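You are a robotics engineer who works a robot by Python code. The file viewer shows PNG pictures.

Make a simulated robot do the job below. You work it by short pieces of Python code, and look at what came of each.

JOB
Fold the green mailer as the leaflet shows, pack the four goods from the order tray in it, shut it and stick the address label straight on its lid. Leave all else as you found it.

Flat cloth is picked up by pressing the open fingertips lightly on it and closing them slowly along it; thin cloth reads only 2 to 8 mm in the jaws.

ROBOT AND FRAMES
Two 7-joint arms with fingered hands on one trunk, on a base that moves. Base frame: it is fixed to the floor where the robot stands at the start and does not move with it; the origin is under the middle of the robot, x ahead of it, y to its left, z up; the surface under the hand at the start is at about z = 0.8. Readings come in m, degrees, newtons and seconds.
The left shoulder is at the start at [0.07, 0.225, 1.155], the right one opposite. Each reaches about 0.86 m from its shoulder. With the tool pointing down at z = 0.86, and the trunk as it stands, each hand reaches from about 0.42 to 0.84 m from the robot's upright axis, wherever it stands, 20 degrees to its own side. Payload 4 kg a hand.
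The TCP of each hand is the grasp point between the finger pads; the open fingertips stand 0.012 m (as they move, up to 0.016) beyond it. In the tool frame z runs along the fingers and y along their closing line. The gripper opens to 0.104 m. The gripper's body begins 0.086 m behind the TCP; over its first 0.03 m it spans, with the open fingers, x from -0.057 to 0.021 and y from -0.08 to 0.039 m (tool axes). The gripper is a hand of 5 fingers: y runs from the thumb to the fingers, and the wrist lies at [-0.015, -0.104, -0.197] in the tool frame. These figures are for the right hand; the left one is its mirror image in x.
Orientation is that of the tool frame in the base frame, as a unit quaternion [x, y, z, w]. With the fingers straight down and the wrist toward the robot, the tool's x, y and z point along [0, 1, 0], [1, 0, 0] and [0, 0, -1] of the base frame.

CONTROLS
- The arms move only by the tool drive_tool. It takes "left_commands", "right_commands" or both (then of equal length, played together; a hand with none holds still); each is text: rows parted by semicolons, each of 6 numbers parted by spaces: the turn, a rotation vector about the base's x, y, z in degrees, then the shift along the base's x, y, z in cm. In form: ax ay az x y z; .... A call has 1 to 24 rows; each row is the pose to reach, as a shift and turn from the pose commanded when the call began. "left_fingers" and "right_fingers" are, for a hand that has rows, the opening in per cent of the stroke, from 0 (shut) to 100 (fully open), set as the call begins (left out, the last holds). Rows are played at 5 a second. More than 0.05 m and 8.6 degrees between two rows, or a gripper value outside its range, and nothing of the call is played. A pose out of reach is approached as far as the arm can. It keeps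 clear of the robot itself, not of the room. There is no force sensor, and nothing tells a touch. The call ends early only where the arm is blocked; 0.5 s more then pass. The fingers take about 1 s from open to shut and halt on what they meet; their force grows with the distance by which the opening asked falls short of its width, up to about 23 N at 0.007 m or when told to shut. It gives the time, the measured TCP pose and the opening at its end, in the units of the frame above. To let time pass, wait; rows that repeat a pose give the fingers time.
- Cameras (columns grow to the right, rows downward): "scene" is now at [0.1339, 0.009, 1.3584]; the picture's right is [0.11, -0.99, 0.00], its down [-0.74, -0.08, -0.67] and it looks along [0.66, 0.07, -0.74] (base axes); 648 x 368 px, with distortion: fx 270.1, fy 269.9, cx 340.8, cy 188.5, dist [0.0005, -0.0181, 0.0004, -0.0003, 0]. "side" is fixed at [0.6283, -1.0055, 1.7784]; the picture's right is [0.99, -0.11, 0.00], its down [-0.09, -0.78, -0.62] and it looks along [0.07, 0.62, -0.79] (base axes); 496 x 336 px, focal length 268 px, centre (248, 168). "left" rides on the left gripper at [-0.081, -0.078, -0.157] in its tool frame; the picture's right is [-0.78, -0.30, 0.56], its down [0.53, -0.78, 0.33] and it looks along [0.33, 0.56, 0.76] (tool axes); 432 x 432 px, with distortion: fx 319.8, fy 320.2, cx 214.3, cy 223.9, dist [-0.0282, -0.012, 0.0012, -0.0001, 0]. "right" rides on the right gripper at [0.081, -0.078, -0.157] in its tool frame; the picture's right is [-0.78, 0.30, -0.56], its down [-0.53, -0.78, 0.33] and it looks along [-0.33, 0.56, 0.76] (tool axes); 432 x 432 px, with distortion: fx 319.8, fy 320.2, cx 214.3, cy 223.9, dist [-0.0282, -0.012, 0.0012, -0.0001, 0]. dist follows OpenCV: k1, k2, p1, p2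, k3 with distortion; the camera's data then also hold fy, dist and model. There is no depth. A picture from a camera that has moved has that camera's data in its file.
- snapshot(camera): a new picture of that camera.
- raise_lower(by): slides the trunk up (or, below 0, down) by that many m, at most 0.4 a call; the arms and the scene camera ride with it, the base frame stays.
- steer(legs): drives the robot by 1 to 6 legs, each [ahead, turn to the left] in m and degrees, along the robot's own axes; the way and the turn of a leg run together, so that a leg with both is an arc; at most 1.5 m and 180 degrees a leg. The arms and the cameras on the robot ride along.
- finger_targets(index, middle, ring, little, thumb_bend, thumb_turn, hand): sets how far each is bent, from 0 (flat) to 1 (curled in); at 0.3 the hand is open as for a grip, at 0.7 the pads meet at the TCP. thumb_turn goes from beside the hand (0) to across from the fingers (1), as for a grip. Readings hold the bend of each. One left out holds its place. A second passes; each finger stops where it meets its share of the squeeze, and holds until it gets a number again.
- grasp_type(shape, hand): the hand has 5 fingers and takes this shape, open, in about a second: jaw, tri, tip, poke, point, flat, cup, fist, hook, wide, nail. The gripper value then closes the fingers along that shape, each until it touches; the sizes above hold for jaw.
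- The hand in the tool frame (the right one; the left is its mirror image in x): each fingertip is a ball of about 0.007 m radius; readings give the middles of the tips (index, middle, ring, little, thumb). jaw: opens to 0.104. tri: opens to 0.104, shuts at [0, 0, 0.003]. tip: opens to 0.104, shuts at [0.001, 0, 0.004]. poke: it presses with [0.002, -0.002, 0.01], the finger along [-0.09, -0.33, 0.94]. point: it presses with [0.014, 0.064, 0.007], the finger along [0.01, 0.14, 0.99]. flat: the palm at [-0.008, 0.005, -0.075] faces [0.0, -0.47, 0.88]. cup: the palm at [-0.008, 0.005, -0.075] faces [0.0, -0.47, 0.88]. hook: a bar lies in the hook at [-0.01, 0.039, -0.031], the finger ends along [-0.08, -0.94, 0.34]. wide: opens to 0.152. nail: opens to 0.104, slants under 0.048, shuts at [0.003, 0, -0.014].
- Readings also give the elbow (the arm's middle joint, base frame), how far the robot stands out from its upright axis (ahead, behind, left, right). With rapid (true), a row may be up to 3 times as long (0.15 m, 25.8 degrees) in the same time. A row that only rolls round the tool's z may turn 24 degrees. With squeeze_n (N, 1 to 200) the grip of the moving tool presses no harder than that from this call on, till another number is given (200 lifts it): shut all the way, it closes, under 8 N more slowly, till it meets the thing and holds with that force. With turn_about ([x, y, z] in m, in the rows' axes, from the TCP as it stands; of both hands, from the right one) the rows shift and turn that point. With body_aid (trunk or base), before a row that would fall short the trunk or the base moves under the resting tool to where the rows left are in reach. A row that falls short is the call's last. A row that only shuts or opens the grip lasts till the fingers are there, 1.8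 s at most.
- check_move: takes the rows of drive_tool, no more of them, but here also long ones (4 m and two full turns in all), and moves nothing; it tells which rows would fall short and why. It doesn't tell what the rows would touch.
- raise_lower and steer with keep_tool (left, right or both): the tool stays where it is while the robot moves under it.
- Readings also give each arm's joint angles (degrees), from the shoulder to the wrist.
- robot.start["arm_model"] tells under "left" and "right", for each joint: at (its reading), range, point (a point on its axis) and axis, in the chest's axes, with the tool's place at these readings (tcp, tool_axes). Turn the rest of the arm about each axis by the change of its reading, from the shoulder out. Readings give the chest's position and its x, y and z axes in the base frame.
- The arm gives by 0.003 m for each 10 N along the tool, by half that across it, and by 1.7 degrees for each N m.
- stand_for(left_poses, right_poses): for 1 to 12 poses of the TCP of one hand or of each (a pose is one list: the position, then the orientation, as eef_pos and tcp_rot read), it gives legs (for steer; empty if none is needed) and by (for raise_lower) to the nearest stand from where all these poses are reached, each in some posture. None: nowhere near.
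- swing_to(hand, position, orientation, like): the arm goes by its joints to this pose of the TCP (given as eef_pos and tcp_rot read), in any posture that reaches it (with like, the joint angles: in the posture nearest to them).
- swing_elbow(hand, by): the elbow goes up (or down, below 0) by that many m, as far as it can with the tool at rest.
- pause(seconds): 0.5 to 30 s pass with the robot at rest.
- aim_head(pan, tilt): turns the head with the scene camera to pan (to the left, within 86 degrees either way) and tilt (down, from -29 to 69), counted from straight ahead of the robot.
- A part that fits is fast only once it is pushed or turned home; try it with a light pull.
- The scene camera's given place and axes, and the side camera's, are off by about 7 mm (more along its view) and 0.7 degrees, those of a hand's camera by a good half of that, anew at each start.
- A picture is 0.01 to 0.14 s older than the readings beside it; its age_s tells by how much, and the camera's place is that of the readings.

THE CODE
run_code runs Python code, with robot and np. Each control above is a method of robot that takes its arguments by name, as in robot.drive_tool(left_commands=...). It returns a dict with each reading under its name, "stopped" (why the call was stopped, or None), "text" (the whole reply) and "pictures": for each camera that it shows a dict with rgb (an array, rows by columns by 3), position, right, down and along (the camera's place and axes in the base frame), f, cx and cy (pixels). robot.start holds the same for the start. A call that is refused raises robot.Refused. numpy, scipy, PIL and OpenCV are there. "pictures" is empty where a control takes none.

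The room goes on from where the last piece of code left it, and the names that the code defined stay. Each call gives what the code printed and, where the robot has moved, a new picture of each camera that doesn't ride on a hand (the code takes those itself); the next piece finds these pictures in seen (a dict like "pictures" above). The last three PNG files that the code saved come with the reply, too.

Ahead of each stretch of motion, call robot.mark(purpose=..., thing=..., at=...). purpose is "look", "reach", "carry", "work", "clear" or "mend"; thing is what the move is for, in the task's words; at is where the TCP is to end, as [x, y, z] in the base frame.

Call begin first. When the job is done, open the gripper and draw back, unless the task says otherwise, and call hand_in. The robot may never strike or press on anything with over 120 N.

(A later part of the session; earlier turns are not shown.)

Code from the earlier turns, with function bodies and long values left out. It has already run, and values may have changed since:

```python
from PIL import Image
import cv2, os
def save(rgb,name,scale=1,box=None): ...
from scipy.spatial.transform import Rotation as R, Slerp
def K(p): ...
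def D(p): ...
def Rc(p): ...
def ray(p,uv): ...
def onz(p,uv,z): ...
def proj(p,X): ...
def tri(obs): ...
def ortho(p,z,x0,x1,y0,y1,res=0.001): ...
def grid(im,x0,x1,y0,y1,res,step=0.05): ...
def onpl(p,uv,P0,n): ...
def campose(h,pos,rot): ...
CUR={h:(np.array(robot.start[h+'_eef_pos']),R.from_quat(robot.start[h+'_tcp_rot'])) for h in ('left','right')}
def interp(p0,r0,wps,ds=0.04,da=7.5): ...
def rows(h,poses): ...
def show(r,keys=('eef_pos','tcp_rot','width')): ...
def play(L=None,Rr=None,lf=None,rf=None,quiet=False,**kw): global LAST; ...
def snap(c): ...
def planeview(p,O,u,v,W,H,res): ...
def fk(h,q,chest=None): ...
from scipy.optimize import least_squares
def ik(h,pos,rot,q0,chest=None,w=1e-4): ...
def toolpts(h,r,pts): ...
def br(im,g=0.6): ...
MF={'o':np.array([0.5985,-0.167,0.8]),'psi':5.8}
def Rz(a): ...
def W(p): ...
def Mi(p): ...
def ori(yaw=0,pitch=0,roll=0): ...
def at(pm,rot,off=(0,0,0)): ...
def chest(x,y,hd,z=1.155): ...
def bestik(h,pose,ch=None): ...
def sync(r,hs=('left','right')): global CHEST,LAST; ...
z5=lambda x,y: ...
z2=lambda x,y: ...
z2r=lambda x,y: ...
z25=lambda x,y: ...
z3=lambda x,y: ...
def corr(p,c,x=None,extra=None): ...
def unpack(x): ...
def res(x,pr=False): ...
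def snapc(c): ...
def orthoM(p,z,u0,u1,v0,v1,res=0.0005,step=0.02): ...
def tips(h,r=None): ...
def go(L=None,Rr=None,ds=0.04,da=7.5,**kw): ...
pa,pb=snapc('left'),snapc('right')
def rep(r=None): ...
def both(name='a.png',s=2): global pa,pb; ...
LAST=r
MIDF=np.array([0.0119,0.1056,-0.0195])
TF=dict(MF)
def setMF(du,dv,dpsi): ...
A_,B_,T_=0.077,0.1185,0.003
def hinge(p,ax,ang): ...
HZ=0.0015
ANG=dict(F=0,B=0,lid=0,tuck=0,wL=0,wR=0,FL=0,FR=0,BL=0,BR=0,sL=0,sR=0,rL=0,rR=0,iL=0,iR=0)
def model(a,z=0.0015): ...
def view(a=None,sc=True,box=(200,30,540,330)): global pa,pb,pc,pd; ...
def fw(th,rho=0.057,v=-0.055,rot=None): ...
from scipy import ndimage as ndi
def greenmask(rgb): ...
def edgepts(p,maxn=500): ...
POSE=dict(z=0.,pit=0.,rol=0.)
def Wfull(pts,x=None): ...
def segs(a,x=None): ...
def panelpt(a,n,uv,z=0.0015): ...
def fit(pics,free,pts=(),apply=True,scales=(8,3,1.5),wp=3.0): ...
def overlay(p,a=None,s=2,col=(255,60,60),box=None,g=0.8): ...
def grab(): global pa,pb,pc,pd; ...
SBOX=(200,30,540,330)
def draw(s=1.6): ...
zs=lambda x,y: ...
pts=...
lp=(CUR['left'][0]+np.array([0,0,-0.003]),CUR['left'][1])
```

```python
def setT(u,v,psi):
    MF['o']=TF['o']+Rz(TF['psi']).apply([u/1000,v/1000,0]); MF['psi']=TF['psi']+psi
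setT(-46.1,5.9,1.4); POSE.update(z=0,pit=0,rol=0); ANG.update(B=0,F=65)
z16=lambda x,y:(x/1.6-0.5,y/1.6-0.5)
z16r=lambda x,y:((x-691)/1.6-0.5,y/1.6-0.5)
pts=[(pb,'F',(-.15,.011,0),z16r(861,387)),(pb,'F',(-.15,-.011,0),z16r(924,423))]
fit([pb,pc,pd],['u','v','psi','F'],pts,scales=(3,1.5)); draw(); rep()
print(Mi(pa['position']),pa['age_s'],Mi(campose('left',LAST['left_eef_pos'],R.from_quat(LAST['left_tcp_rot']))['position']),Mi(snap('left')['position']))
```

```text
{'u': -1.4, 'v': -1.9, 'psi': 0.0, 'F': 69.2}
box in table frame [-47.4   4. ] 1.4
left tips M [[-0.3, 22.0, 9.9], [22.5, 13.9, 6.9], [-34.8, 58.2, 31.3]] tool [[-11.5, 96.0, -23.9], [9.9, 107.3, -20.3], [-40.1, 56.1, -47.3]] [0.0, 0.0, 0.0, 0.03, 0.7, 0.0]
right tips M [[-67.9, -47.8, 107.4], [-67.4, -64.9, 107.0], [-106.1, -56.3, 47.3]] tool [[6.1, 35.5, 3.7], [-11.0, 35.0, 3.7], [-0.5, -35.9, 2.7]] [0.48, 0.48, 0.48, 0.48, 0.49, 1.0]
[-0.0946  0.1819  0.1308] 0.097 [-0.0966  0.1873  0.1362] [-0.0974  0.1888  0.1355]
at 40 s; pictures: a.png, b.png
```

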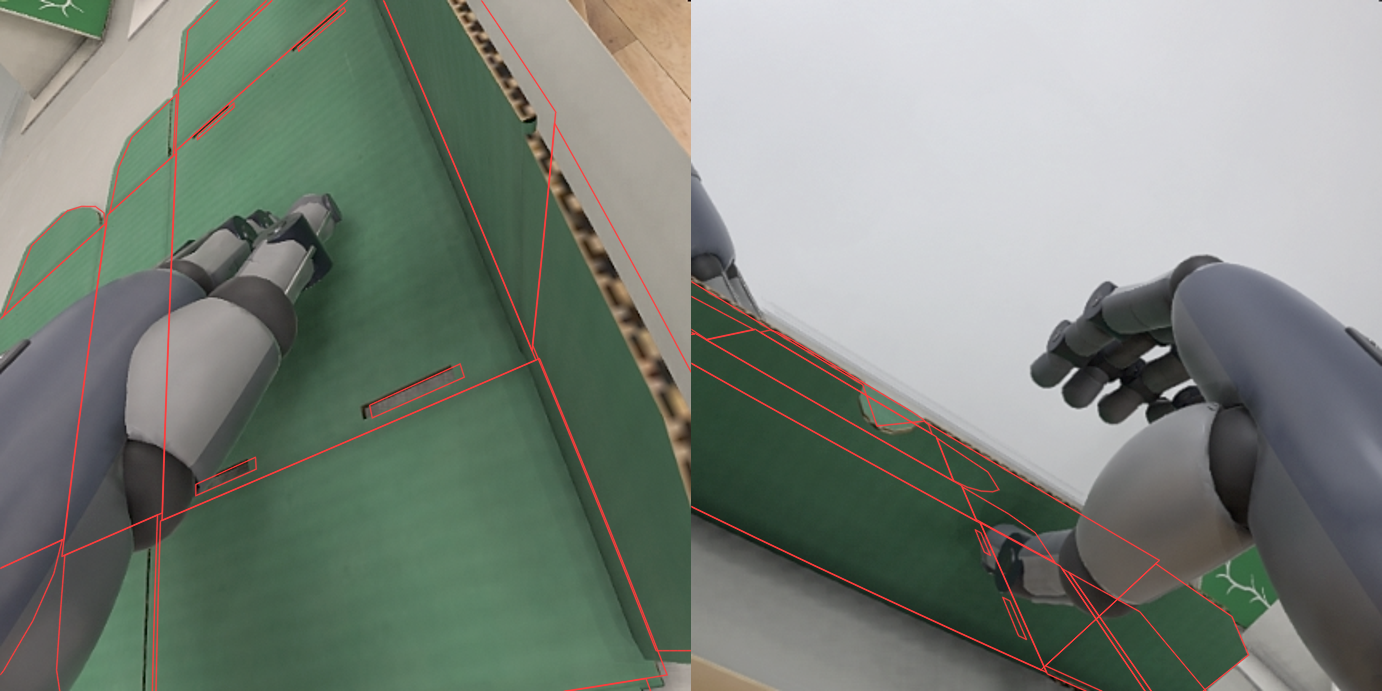

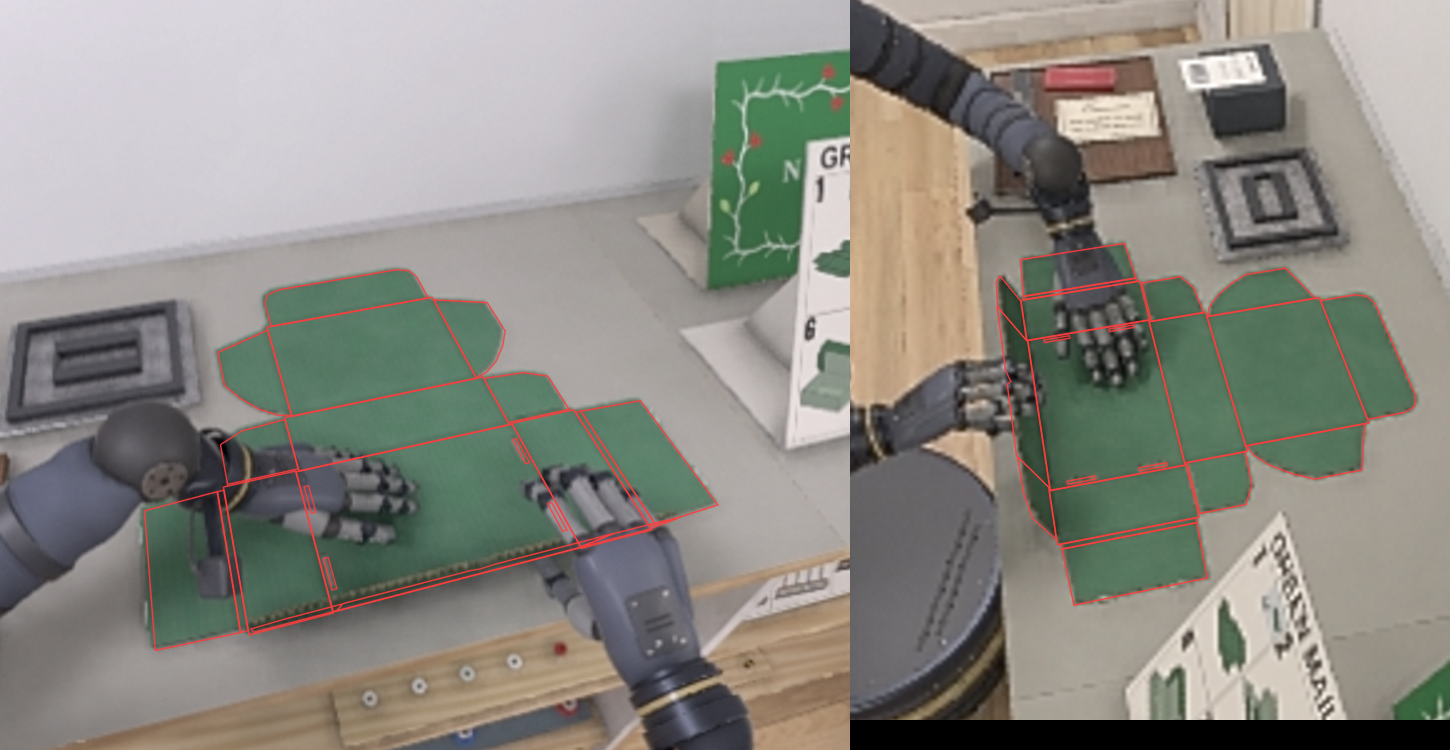

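```python
r=play(Rr=[fw(t,0.054,-0.058) for t in (58,50)])
grab()
fit([pb,pc,pd],['F'],scales=(5,3,1.5)); draw(); rep()
```

```text
t 41.2 stopped None
  left [ 0.5293 -0.0467  0.7828] err mm [ 4.  -3.5  8.3] deg [-2.4 -1.2  0.7] w 0.0 q [24.6, 34.9, -42.4, 113.6, 50.4, -66.0, -11.4]
  right [ 0.4534 -0.2314  0.8695] err mm [ 0.5 -0.3  0.8] deg [-0.1 -0.1 -0.2] w 0.0565 q [51.4, 58.8, -115.1, 128.9, -73.7, -70.5, 119.3]
{'F': 67.3}
box in table frame [-47.4   4. ] 1.4
left tips M [[-1.6, 20.7, 10.9], [22.0, 12.9, 6.7], [-36.0, 57.0, 32.2]] tool [[-11.5, 96.0, -23.9], [10.6, 106.9, -18.9], [-40.1, 56.1, -47.3]] [0.0, 0.0, 0.0, 0.03, 0.7, 0.0]
right tips M [[-80.1, -50.7, 97.7], [-79.6, -67.8, 97.3], [-118.0, -58.9, 37.2]] tool [[6.1, 35.5, 3.7], [-11.0, 35.0, 3.7], [-0.4, -36.0, 3.2]] [0.48, 0.48, 0.48, 0.48, 0.49, 1.0]
at 41 s; pictures: scene, side, a.png, b.png
```

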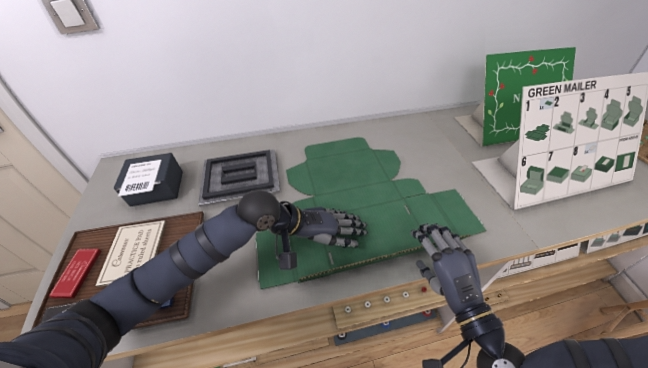

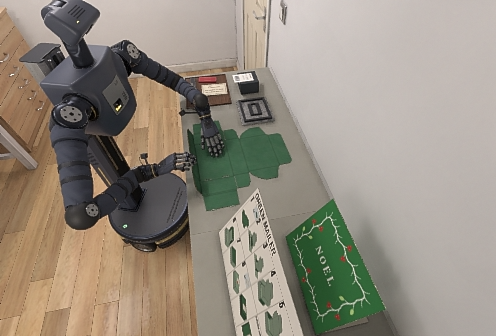

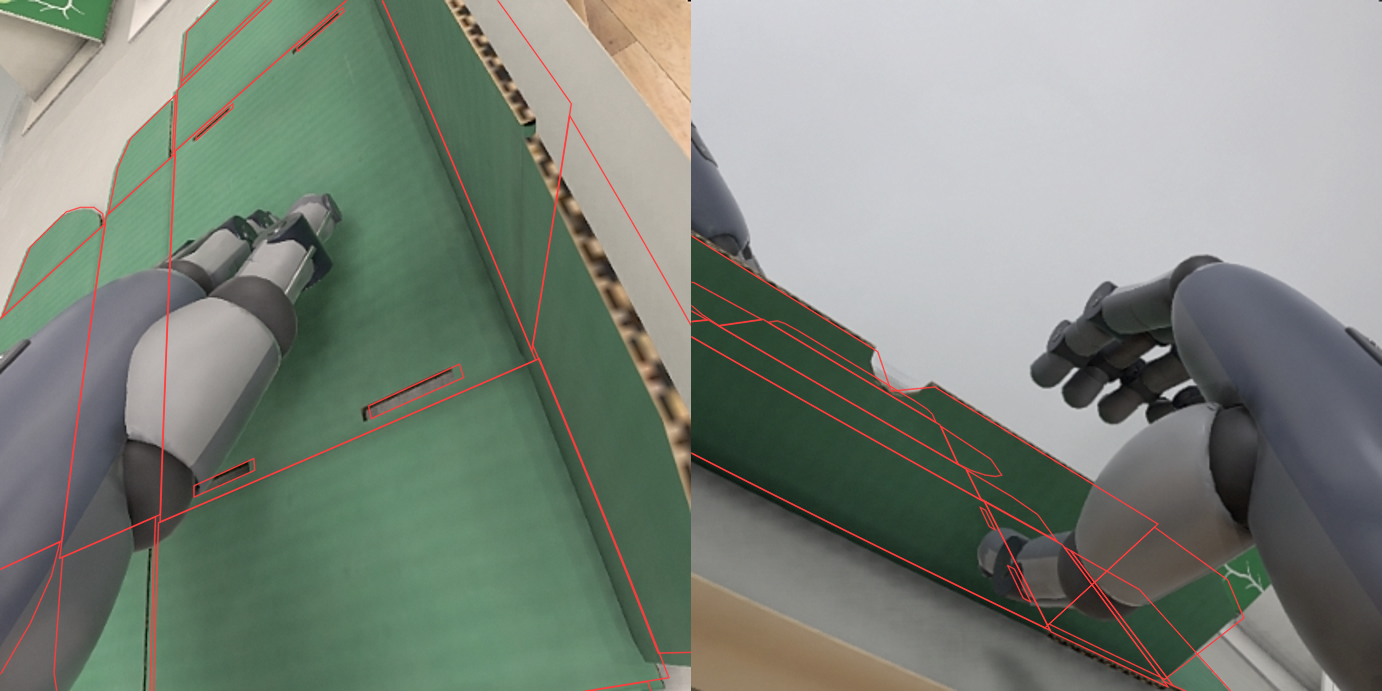

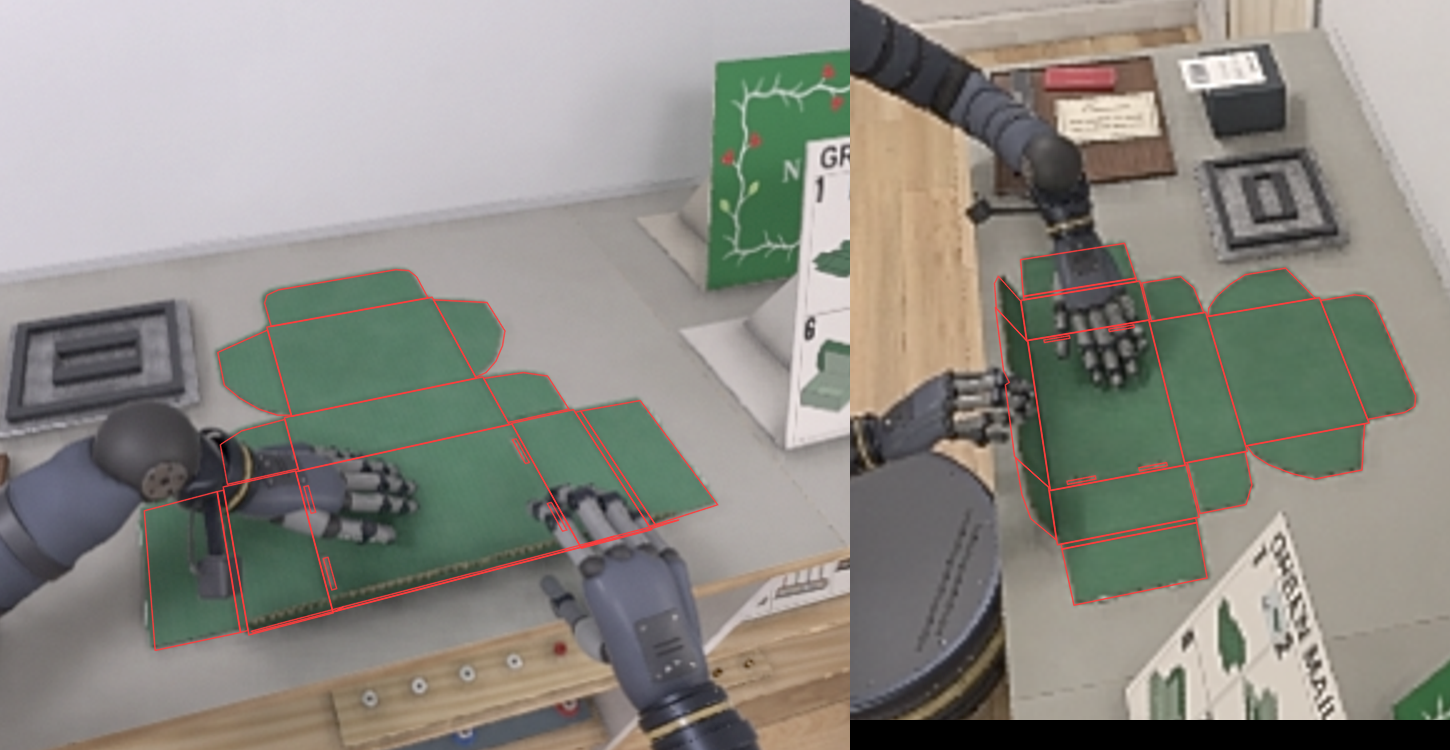

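```python
setMF(0.001,0.001,0)
rl=CUR['left'][1]
robot.mark(purpose='work',thing='green mailer front wall',at=list(fw(134,0.055)[0]))
r=go([at((0.02,0.014,0.016),rl,MIDF)+(1,),at((0.05,0.016,0.016),rl,MIDF)+(2,),at((0.05,0.016,-0.004),rl,MIDF)+(2,)],[fw(68,0.055,-0.05)+(5,)],quiet=True)
r=play(Rr=[fw(t,0.054,-0.05) for t in (80,92,104,114,122,128,132,135)])
grab(); ANG['F']=130
fit([pb,pc,pd],['u','v','psi'],scales=(3,1.5)); draw(); rep()
```

```text
t 44.8 stopped None
  left [ 0.5582 -0.0408  0.7831] err mm [ 0.8 -1.5  6.6] deg [-1.7 -1.  -0.1] w 0.0 q [27.8, 34.4, -41.9, 107.7, 54.8, -66.0, -16.4]
  right [ 0.5235 -0.2121  0.8798] err mm [-2.2  0.9  1.4] deg [-0.1  0.1 -0.2] w 0.057 q [56.2, 50.8, -109.0, 122.6, -62.2, -65.9, 117.0]
{'u': 17.5, 'v': -1.7, 'psi': -0.2}
box in table frame [-28.9   3.7] 1.2
left tips M [[7.9, 23.4, 10.1], [32.3, 15.5, 7.4], [-26.1, 59.8, 31.9]] tool [[-11.5, 96.0, -23.9], [11.5, 107.0, -20.6], [-40.1, 56.1, -47.3]] [0.0, 0.0, 0.0, 0.03, 0.7, 0.0]
right tips M [[-26.4, -39.5, 107.9], [-25.9, -56.6, 107.5], [-64.4, -47.1, 48.3]] tool [[6.1, 35.5, 3.7], [-11.0, 35.0, 3.7], [0.4, -35.3, 3.0]] [0.48, 0.48, 0.48, 0.48, 0.47, 1.0]
at 45 s; pictures: scene, side, a.png, b.png
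```

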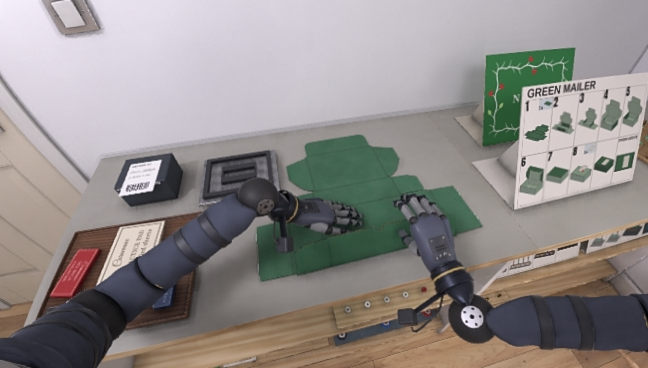

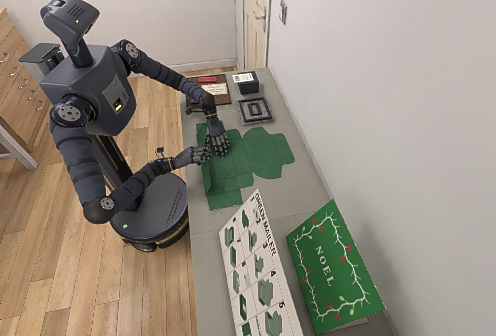

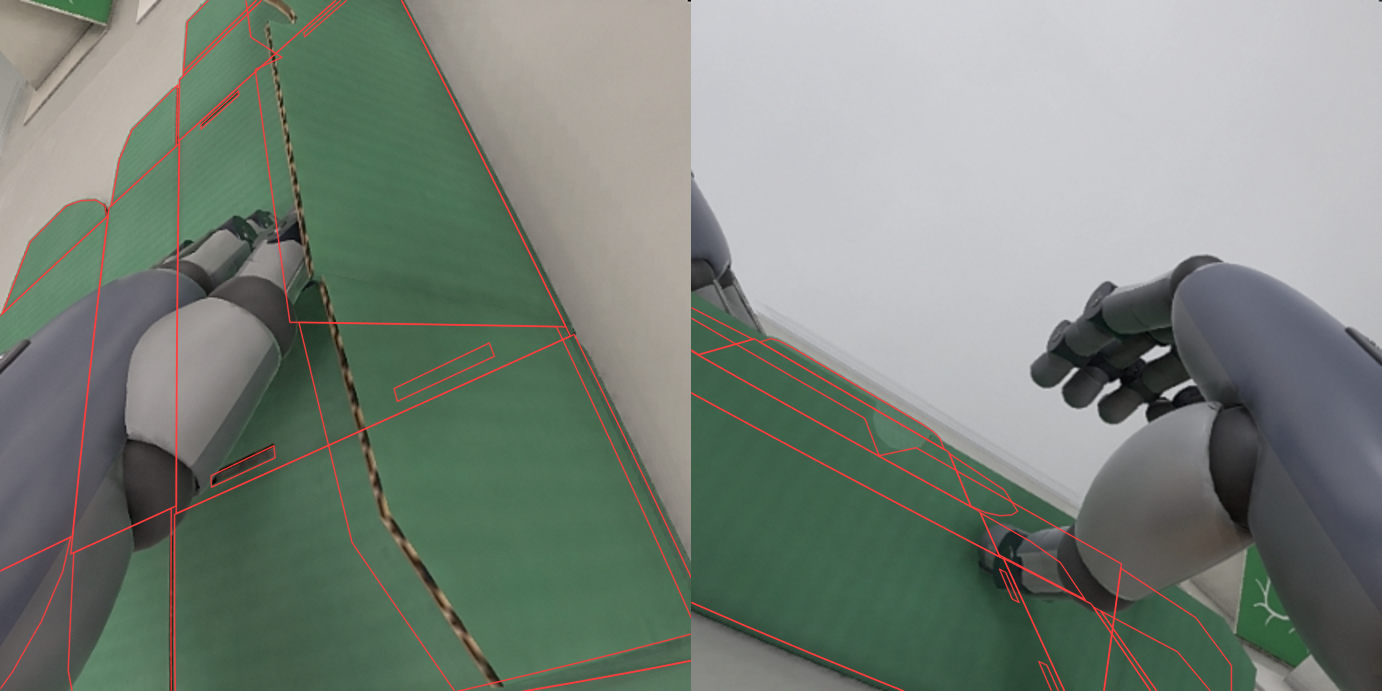

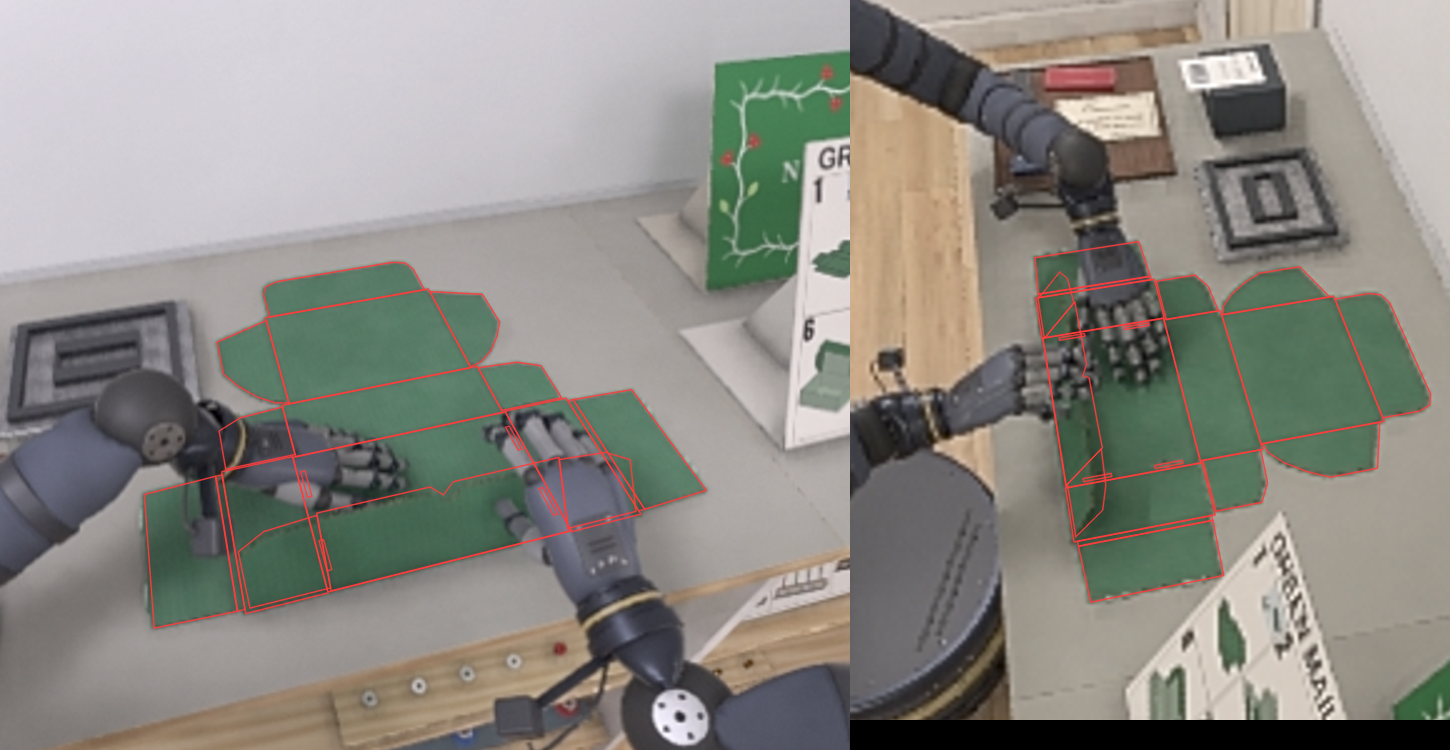

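```python
pm=Mi(CUR['left'][0]+CUR['left'][1].apply(MIDF))
rl=Rz(-15)*CUR['left'][1]
Lw=interp(*CUR['left'],[at(pm,rl,MIDF)+(3,)])
r=play(Lw,[fw(t,0.0485,-0.047) for t in (120,123,127,131,134,137)])
grab(); ANG['F']=133
fit([pb,pc,pd],['u','v','psi'],scales=(3,1.5)); draw(); rep()
```

```text
t 46.3 stopped None
  left [ 0.5858 -0.0367  0.7841] err mm [ 1.4 -4.   7.6] deg [-2.3 -0.3  0.3] w 0.0 q [34.5, 33.4, -42.7, 96.3, 70.5, -68.9, -38.8]
  right [ 0.5378 -0.2095  0.8752] err mm [-2.4  0.3  1.7] deg [-0.4  0.3 -0.1] w 0.059 q [57.4, 48.8, -109.2, 120.2, -60.9, -65.5, 117.8]
{'u': -1.6, 'v': -1.3, 'psi': 0.1}
box in table frame [-30.5   2.3] 1.3
left tips M [[13.4, 28.4, 11.7], [35.0, 15.8, 7.4], [-10.2, 72.4, 33.4]] tool [[-11.5, 96.0, -23.9], [11.4, 105.7, -19.0], [-40.1, 56.1, -47.3]] [0.0, 0.0, 0.0, 0.02, 0.7, 0.0]
right tips M [[-10.3, -37.1, 103.2], [-9.8, -54.2, 102.9], [-49.3, -45.5, 41.4]] tool [[6.1, 35.5, 3.7], [-11.0, 35.0, 3.7], [-0.1, -37.8, 3.5]] [0.48, 0.48, 0.48, 0.48, 0.46, 1.0]
at 46 s; pictures: scene, side, a.png, b.png
```

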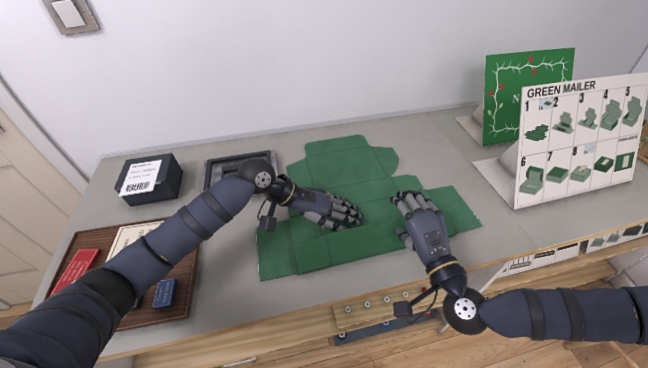

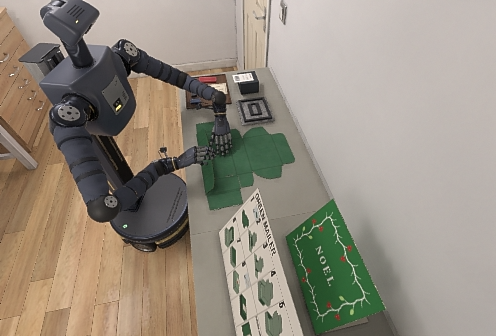

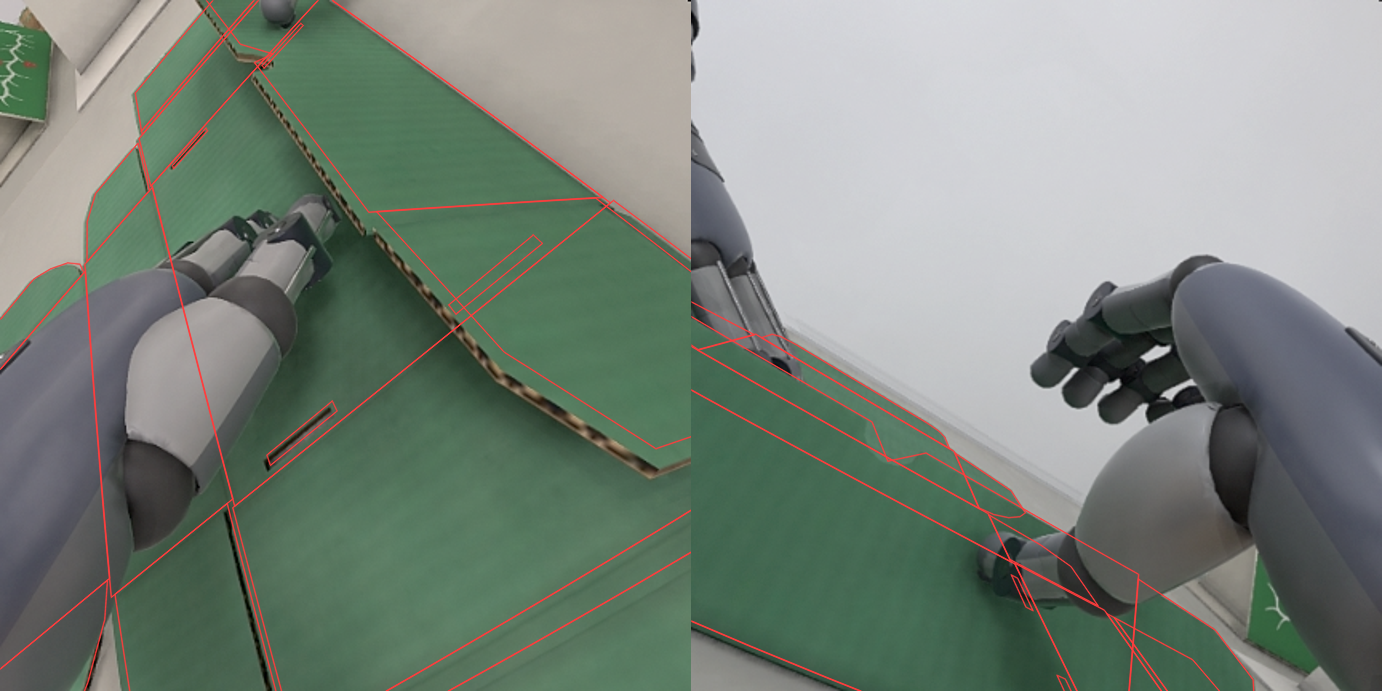

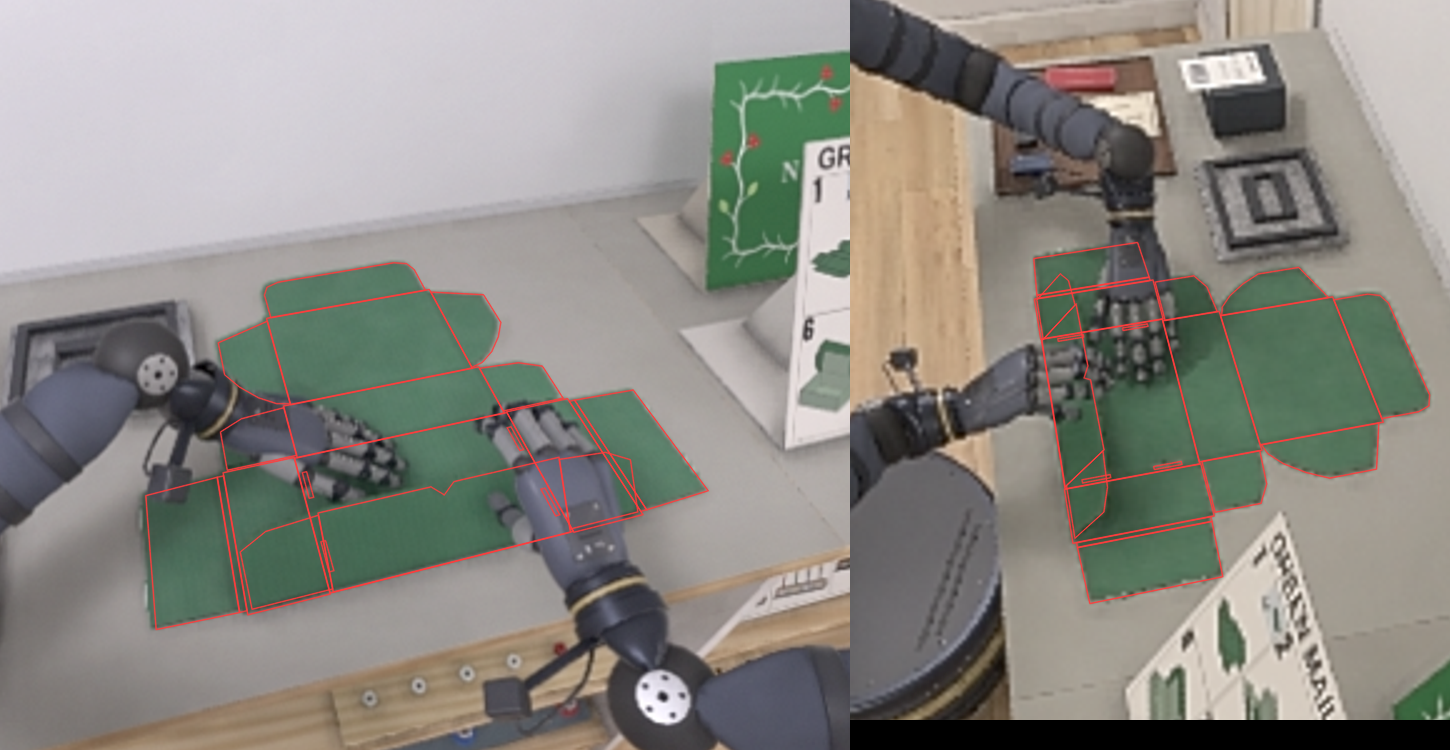

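```python
def frame(h,f,n):
    f=np.array(f,float);f/=np.linalg.norm(f);n=np.array(n,float);n=n-f*(n@f);n/=np.linalg.norm(n)
    ft=np.array([0,0.8716,0.4903]);nt=np.array([0,-0.4903,0.8716])
    A=np.c_[f,n,np.cross(f,n)];Bm=np.c_[ft,nt,np.cross(ft,nt)]
    return Rz(MF['psi'])*R.from_matrix(A@Bm.T)
def lhand(th,gam,dl):
    t,g,d=np.radians([th,gam,dl]); er=np.array([np.cos(t),0,np.sin(t)]); en=np.array([-np.sin(t),0,np.cos(t)]); ev=np.array([0,1.,0])
    f=np.cos(g)*(-ev*np.cos(d)-er*np.sin(d))-np.sin(g)*en
    return frame('left',f,en),er,en
def lback(th,rho=0.085,v=0.085,u0=0):
    gam=np.interp(th,[0,45,70,90,130],[24,18,11,6,3]); dl=np.interp(th,[0,45,90,130],[-12,4,16,16])
    rot,er,en=lhand(th,gam,dl)
    return at(np.array([A_+u0,v,HZ])+rho*er-0.0085*en,rot,MIDF)
q=np.array(LAST['left_joint angles'])
sync(LAST,())
def track(h,poses,q=None,pr=True):
    q=np.array(LAST[h+'_joint angles']) if q is None else q
    for p in poses:
        q,e=ik(h,p[0],p[1],q); pts=fk(h,q)[2]
        if pr: print(np.round(q).astype(int),'e%.3f'%e,'elbow',np.round(Mi(pts[3]),2),'wrist',np.round(Mi(pts[5]),3))
    return q
rolls=[at((0.07,0.25,0.12),R.from_rotvec(Rz(MF['psi']).apply([0,np.cos(0.45),np.sin(0.45)])*np.radians(a))*rl,MIDF) for a in (0,45,90,135,170)]
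track('left',rolls+[lback(t,u0=-0.06) for t in (10,30,60,90,110,130)])
robot.mark(purpose='reach',thing='green mailer front wall',at=list(at((-0.07,-0.03,0.048),ori(0,5))[0]))
Rw=[fw(t,0.05,-0.045) for t in (128,114,100,88,80)]
Rw+=interp(*Rw[-1],[at((-0.102,-0.035,0.046),ori(0,5),(0,-0.036,0.003))])
Lw=[CUR['left']]*4+interp(*CUR['left'],[at((0.035,0.018,0.025),rl,MIDF)+(2,),at((0.035,0.03,0.06),rl,MIDF)+(1,),at((0.05,0.2,0.10),rl,MIDF)])
r=play(Lw,Rw)
grab(); ANG['F']=90
fit([pa,pb,pc,pd],['u','v','psi','F'],scales=(4,2,1.5)); draw(); rep()
```

```text
[ 26  65 -19 102 100 -82 -55] e0.000 elbow [-0.14  0.64  0.23] wrist [0.099 0.458 0.298]
[ 30  61 -24  90 116 -93 -25] e0.000 elbow [-0.13  0.63  0.22] wrist [0.14  0.476 0.261]
[ 25  62 -26  85 136 -90   6] e0.000 elbow [-0.14  0.63  0.22] wrist [0.14  0.501 0.209]
[ 14  69 -27  91 159 -74  34] e0.000 elbow [-0.17  0.66  0.24] wrist [0.098 0.519 0.172]
[ -7  66  -7 101 162 -57  64] e0.000 elbow [-0.21  0.68  0.22] wrist [0.053 0.52  0.169]
[ 14  40 -31  89 144 -38  66] e0.000 elbow [-0.18  0.56  0.11] wrist [0.05  0.351 0.056]
[ 15  39 -29  89 141 -49  50] e0.000 elbow [-0.17  0.55  0.11] wrist [0.065 0.356 0.07 ]
[ 17  42 -28  93 133 -59  32] e0.000 elbow [-0.16  0.56  0.12] wrist [0.072 0.357 0.108]
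[ 19  48 -30 104 119 -59  20] e0.000 elbow [-0.15  0.58  0.14] wrist [0.049 0.349 0.159]
[ 12  51 -29 114 108 -51  10] e0.000 elbow [-0.18  0.6   0.15] wrist [-0.     0.349  0.163]
[  5  53 -31 122  94 -42   1] e0.000 elbow [-0.2   0.62  0.15] wrist [-0.049  0.348  0.152]
t 50.2 stopped None
  left [0.5794 0.1471 0.8805] err mm [ 1.1 -1.6 -0. ] deg [-0.1  0.1  0. ] w 0.0 q [28.4, 61.0, -24.4, 108.3, 94.7, -78.4, -46.8]
  right [ 0.5011 -0.2036  0.8517] err mm [-1.5  0.7 -0.4] deg [ 0.   0.3 -0.1] w 0.0572 q [85.5, 43.4, -108.2, 128.1, 30.8, -63.4, 82.1]
{'u': 1.9, 'v': 4.2, 'psi': 0.1, 'F': 76.2}
box in table frame [-28.7   6.5] 1.4
left tips M [[27.3, 206.5, 104.6], [48.2, 193.5, 101.0], [4.0, 249.8, 128.0]] tool [[-11.5, 96.0, -23.9], [10.9, 106.3, -20.3], [-40.1, 56.1, -47.3]] [0.0, 0.0, 0.0, 0.03, 0.7, 0.0]
right tips M [[-34.1, -32.2, 50.9], [-34.6, -49.3, 50.9], [-105.2, -38.2, 45.2]] tool [[6.1, 35.5, 3.7], [-11.0, 35.0, 3.7], [-0.1, -35.8, 3.6]] [0.48, 0.48, 0.48, 0.48, 0.48, 1.0]
at 50 s; pictures: scene, side, a.png, b.png
```

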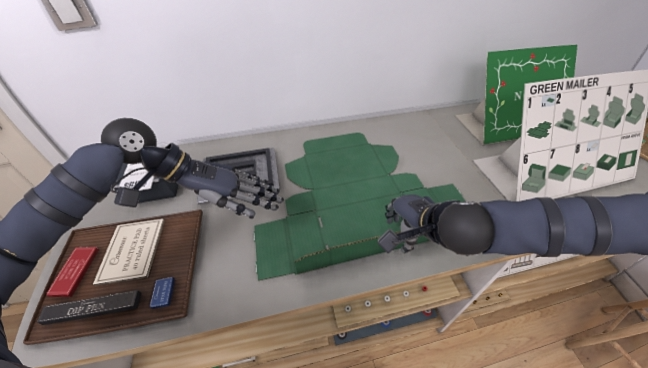

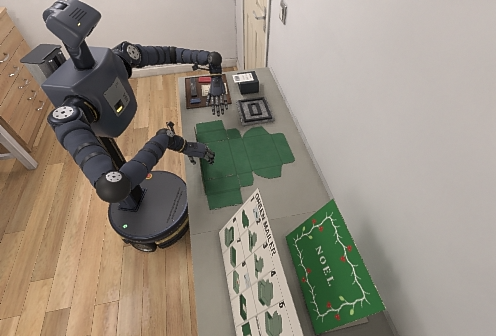

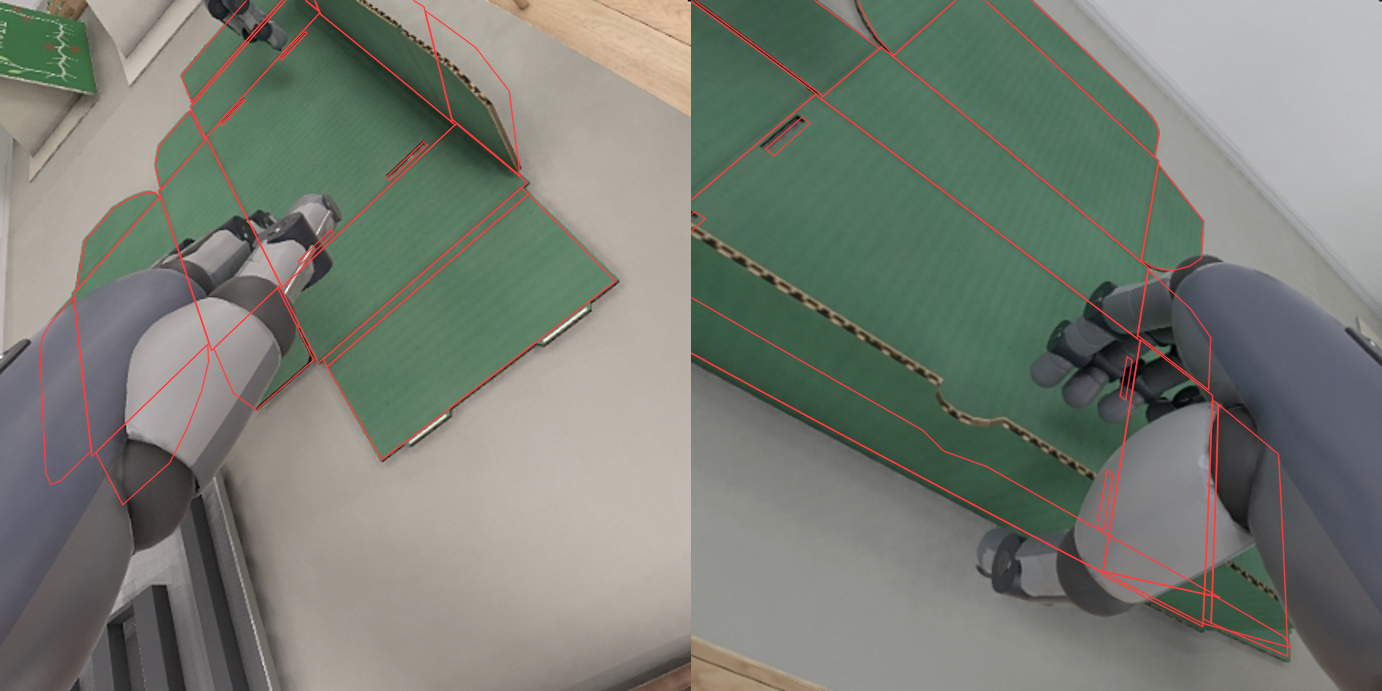

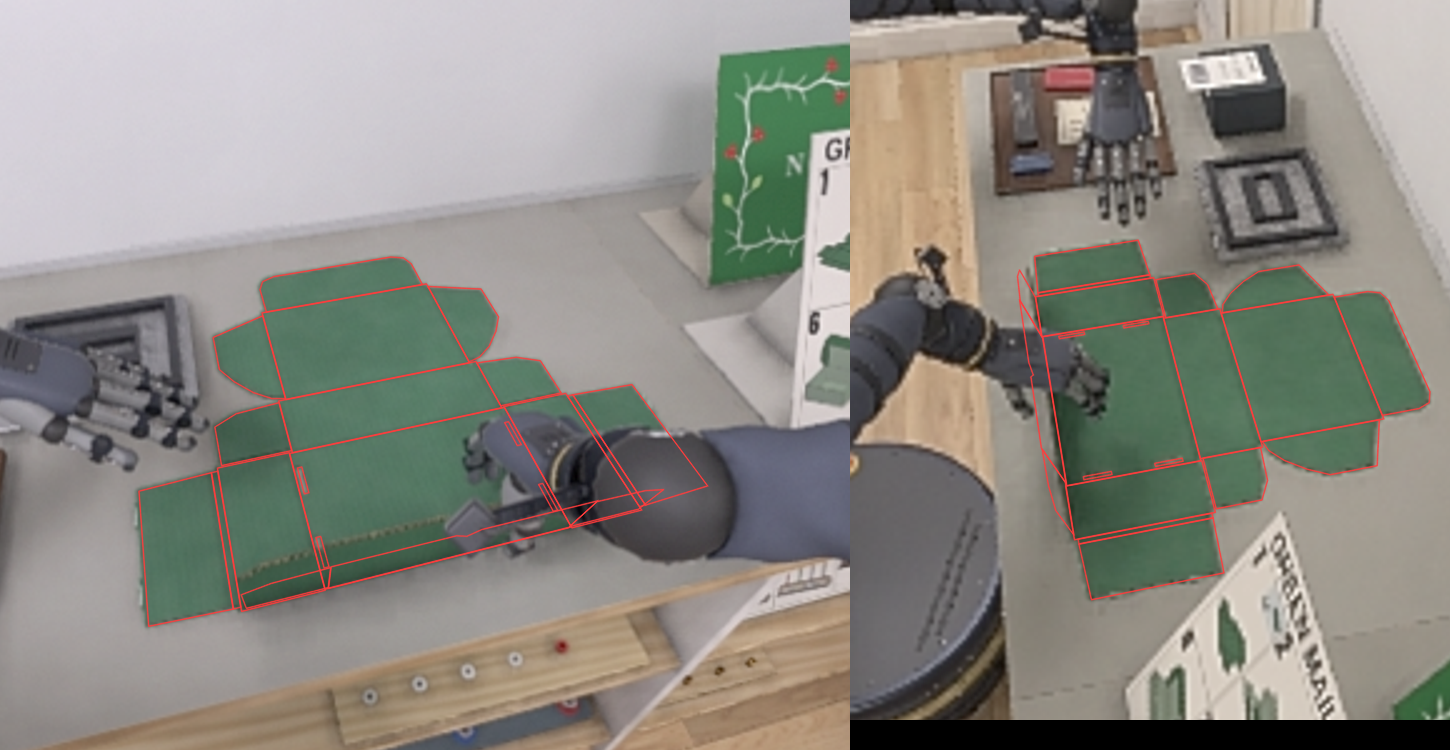

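```python
_edge0=edgepts
def brownpts(p,maxn=300):
    x=p['rgb'].astype(float); g=greenmask(p['rgb'])>0.085
    near=ndi.uniform_filter(g.astype(float),15)>0.4
    tan=(x[...,0]-x[...,1]>4)&(x[...,1]-x[...,2]>0.17*x[...,1])&(x[...,0]>60)&near
    big=ndi.uniform_filter(tan.astype(float),21)<0.3
    ys,xs=np.nonzero(tan&big); uv=np.c_[xs,ys].astype(float)
    if len(uv)>maxn: uv=uv[np.random.RandomState(0).choice(len(uv),maxn,replace=False)]
    return cv2.undistortPoints(uv[:,None,:],K(p),D(p))[:,0] if len(uv) else np.zeros((0,2))
def edgepts(p,maxn=500):
    e=_edge0(p,maxn)
    return np.vstack([e,brownpts(p)]) if p['rgb'].shape[0]==432 else e
ANG['F']=92
fit([pa,pb,pc,pd],['u','v','psi','F'],scales=(6,3,2)); draw()
print(LAST['trunk travel left (down, up)'],LAST['right_elbow'])
```

```text
{'u': -0.1, 'v': -0.1, 'psi': -0.0, 'F': 88.4}
box in table frame [-28.8   6.5] 1.4
[-0.652, 0.288] [0.2801, -0.51, 1.1228]
at 50 s; pictures: a.png, b.png
```

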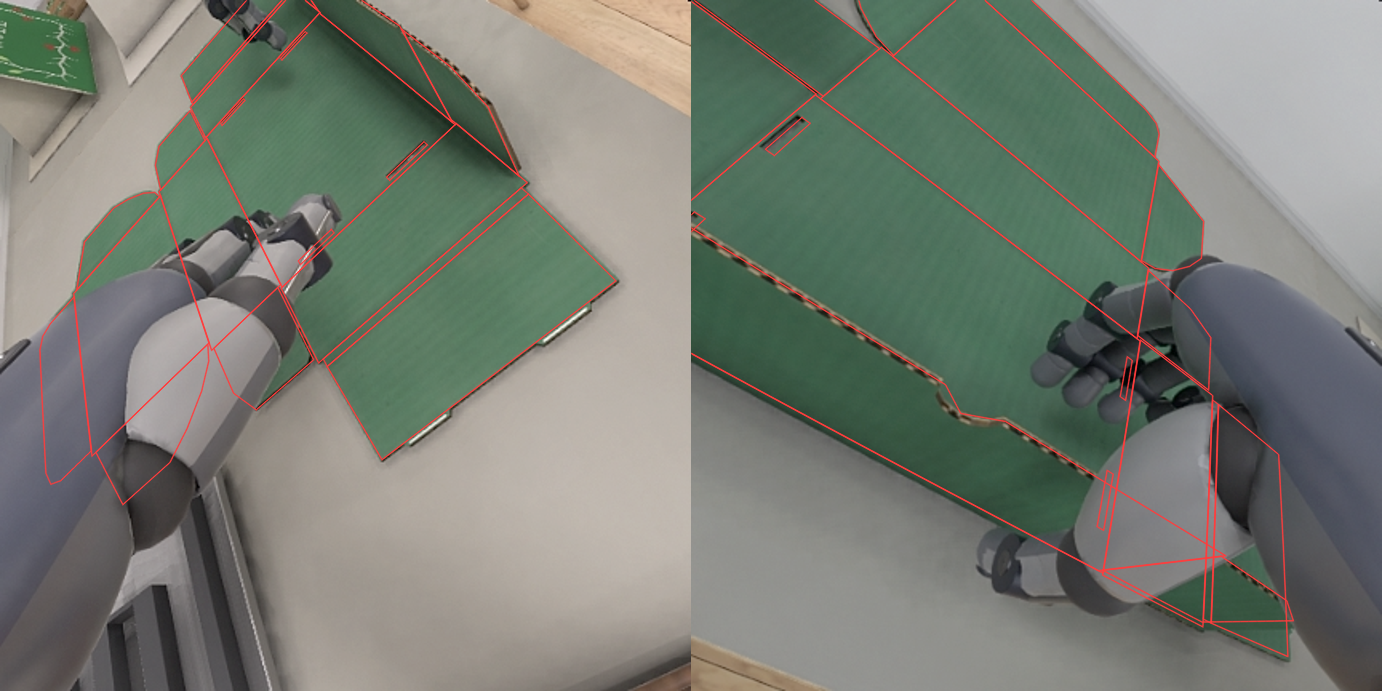

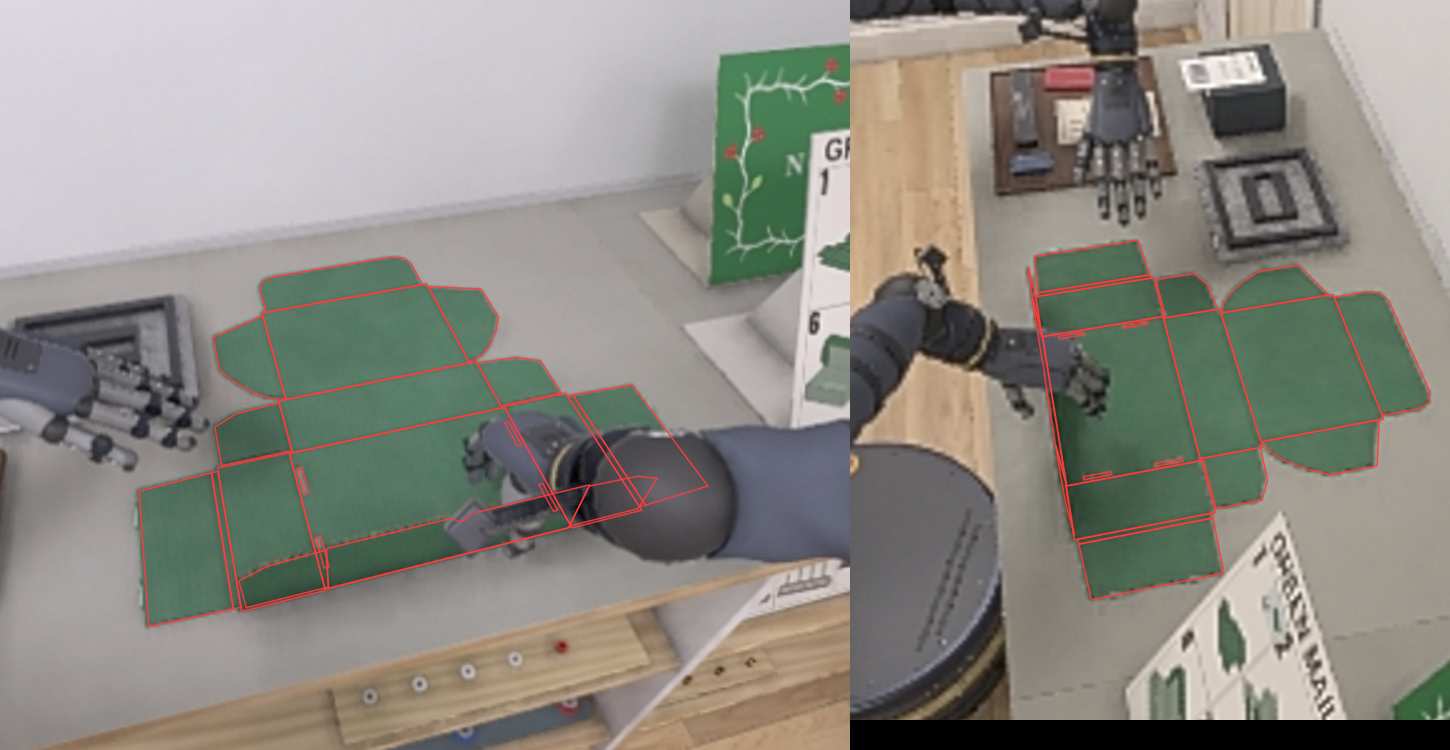

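```python
def lroll(a,gam=28,yaw=0):
    g=np.radians(gam); f=Rz(yaw).apply([0,-np.cos(g),-np.sin(g)]); n0=Rz(yaw).apply([0,np.sin(g),-np.cos(g)])
    return frame('left',f,R.from_rotvec(-f*np.radians(a)).apply(n0))
print(np.round(Rz(-MF['psi']).apply(lroll(90).apply([-1,0,0])),2))
Lw=interp(*CUR['left'],[at((0.07,0.26,0.115),lroll(60),MIDF),at((0.085,0.27,0.11),lroll(120,yaw=4),MIDF),at((0.095,0.26,0.085),lroll(178,yaw=8),MIDF)],da=8.4)
print(len(Lw)); print(robot.check_move(left_commands=rows('left',Lw[:24]))['text'])
PIN=at((-0.078,-0.032,0.046),ori(0,0))
robot.mark(purpose='reach',thing='green mailer front wall',at=list(PIN[0]))
r=play(Lw[:8],interp(*CUR['right'],[PIN+(2,)]),rf=0,squeeze_n=12)
rep(); grab(); draw()
```

```text
[ 0.   -0.47  0.88]
24
left hand would fall short: row 24 (row 24: joint 7 at its end (1 is at the shoulder); short by 0.002 m and 54.0 degrees; another posture of the arm reaches the last pose; with body_aid the robot looks for a place from which the rows are in reach)
left fingertips at the last pose, as now bent (base frame): [[0.65, 0.127, 0.891], [0.63, 0.113, 0.884], [0.607, 0.115, 0.888], [0.581, 0.13, 0.904], [0.667, 0.173, 0.913]]
t 52.3 stopped None
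  left [0.5297 0.1845 0.9322] err mm [ 1.7 -0.4 -0.3] deg [-0.2  0.3 -0.1] w 0.0 q [24.2, 67.4, -21.5, 95.4, 122.0, -87.2, -5.6]
  right [ 0.4922 -0.1971  0.8459] err mm [ 0.1  1.4 -0.1] deg [-0.   0.2  0.3] w 0.0 q [86.5, 41.7, -108.1, 127.0, 37.7, -64.2, 79.7]
left tips M [[59.0, 259.3, 137.1], [71.7, 258.4, 115.7], [45.7, 288.4, 181.0]] tool [[-11.5, 96.0, -23.9], [10.9, 106.3, -20.3], [-40.1, 56.1, -47.3]] [0.0, 0.0, 0.0, 0.02, 0.7, 0.0]
right tips M [[-71.2, -23.7, 41.8], [-70.5, -41.9, 41.9], [-87.7, -30.8, 42.2]] tool [[6.9, 6.5, 4.1], [-11.3, 7.2, 4.0], [-0.1, -10.0, 3.7]] [0.69, 0.7, 0.7, 0.7, 0.7, 1.0]
at 52 s; pictures: scene, side, a.png, b.png
```

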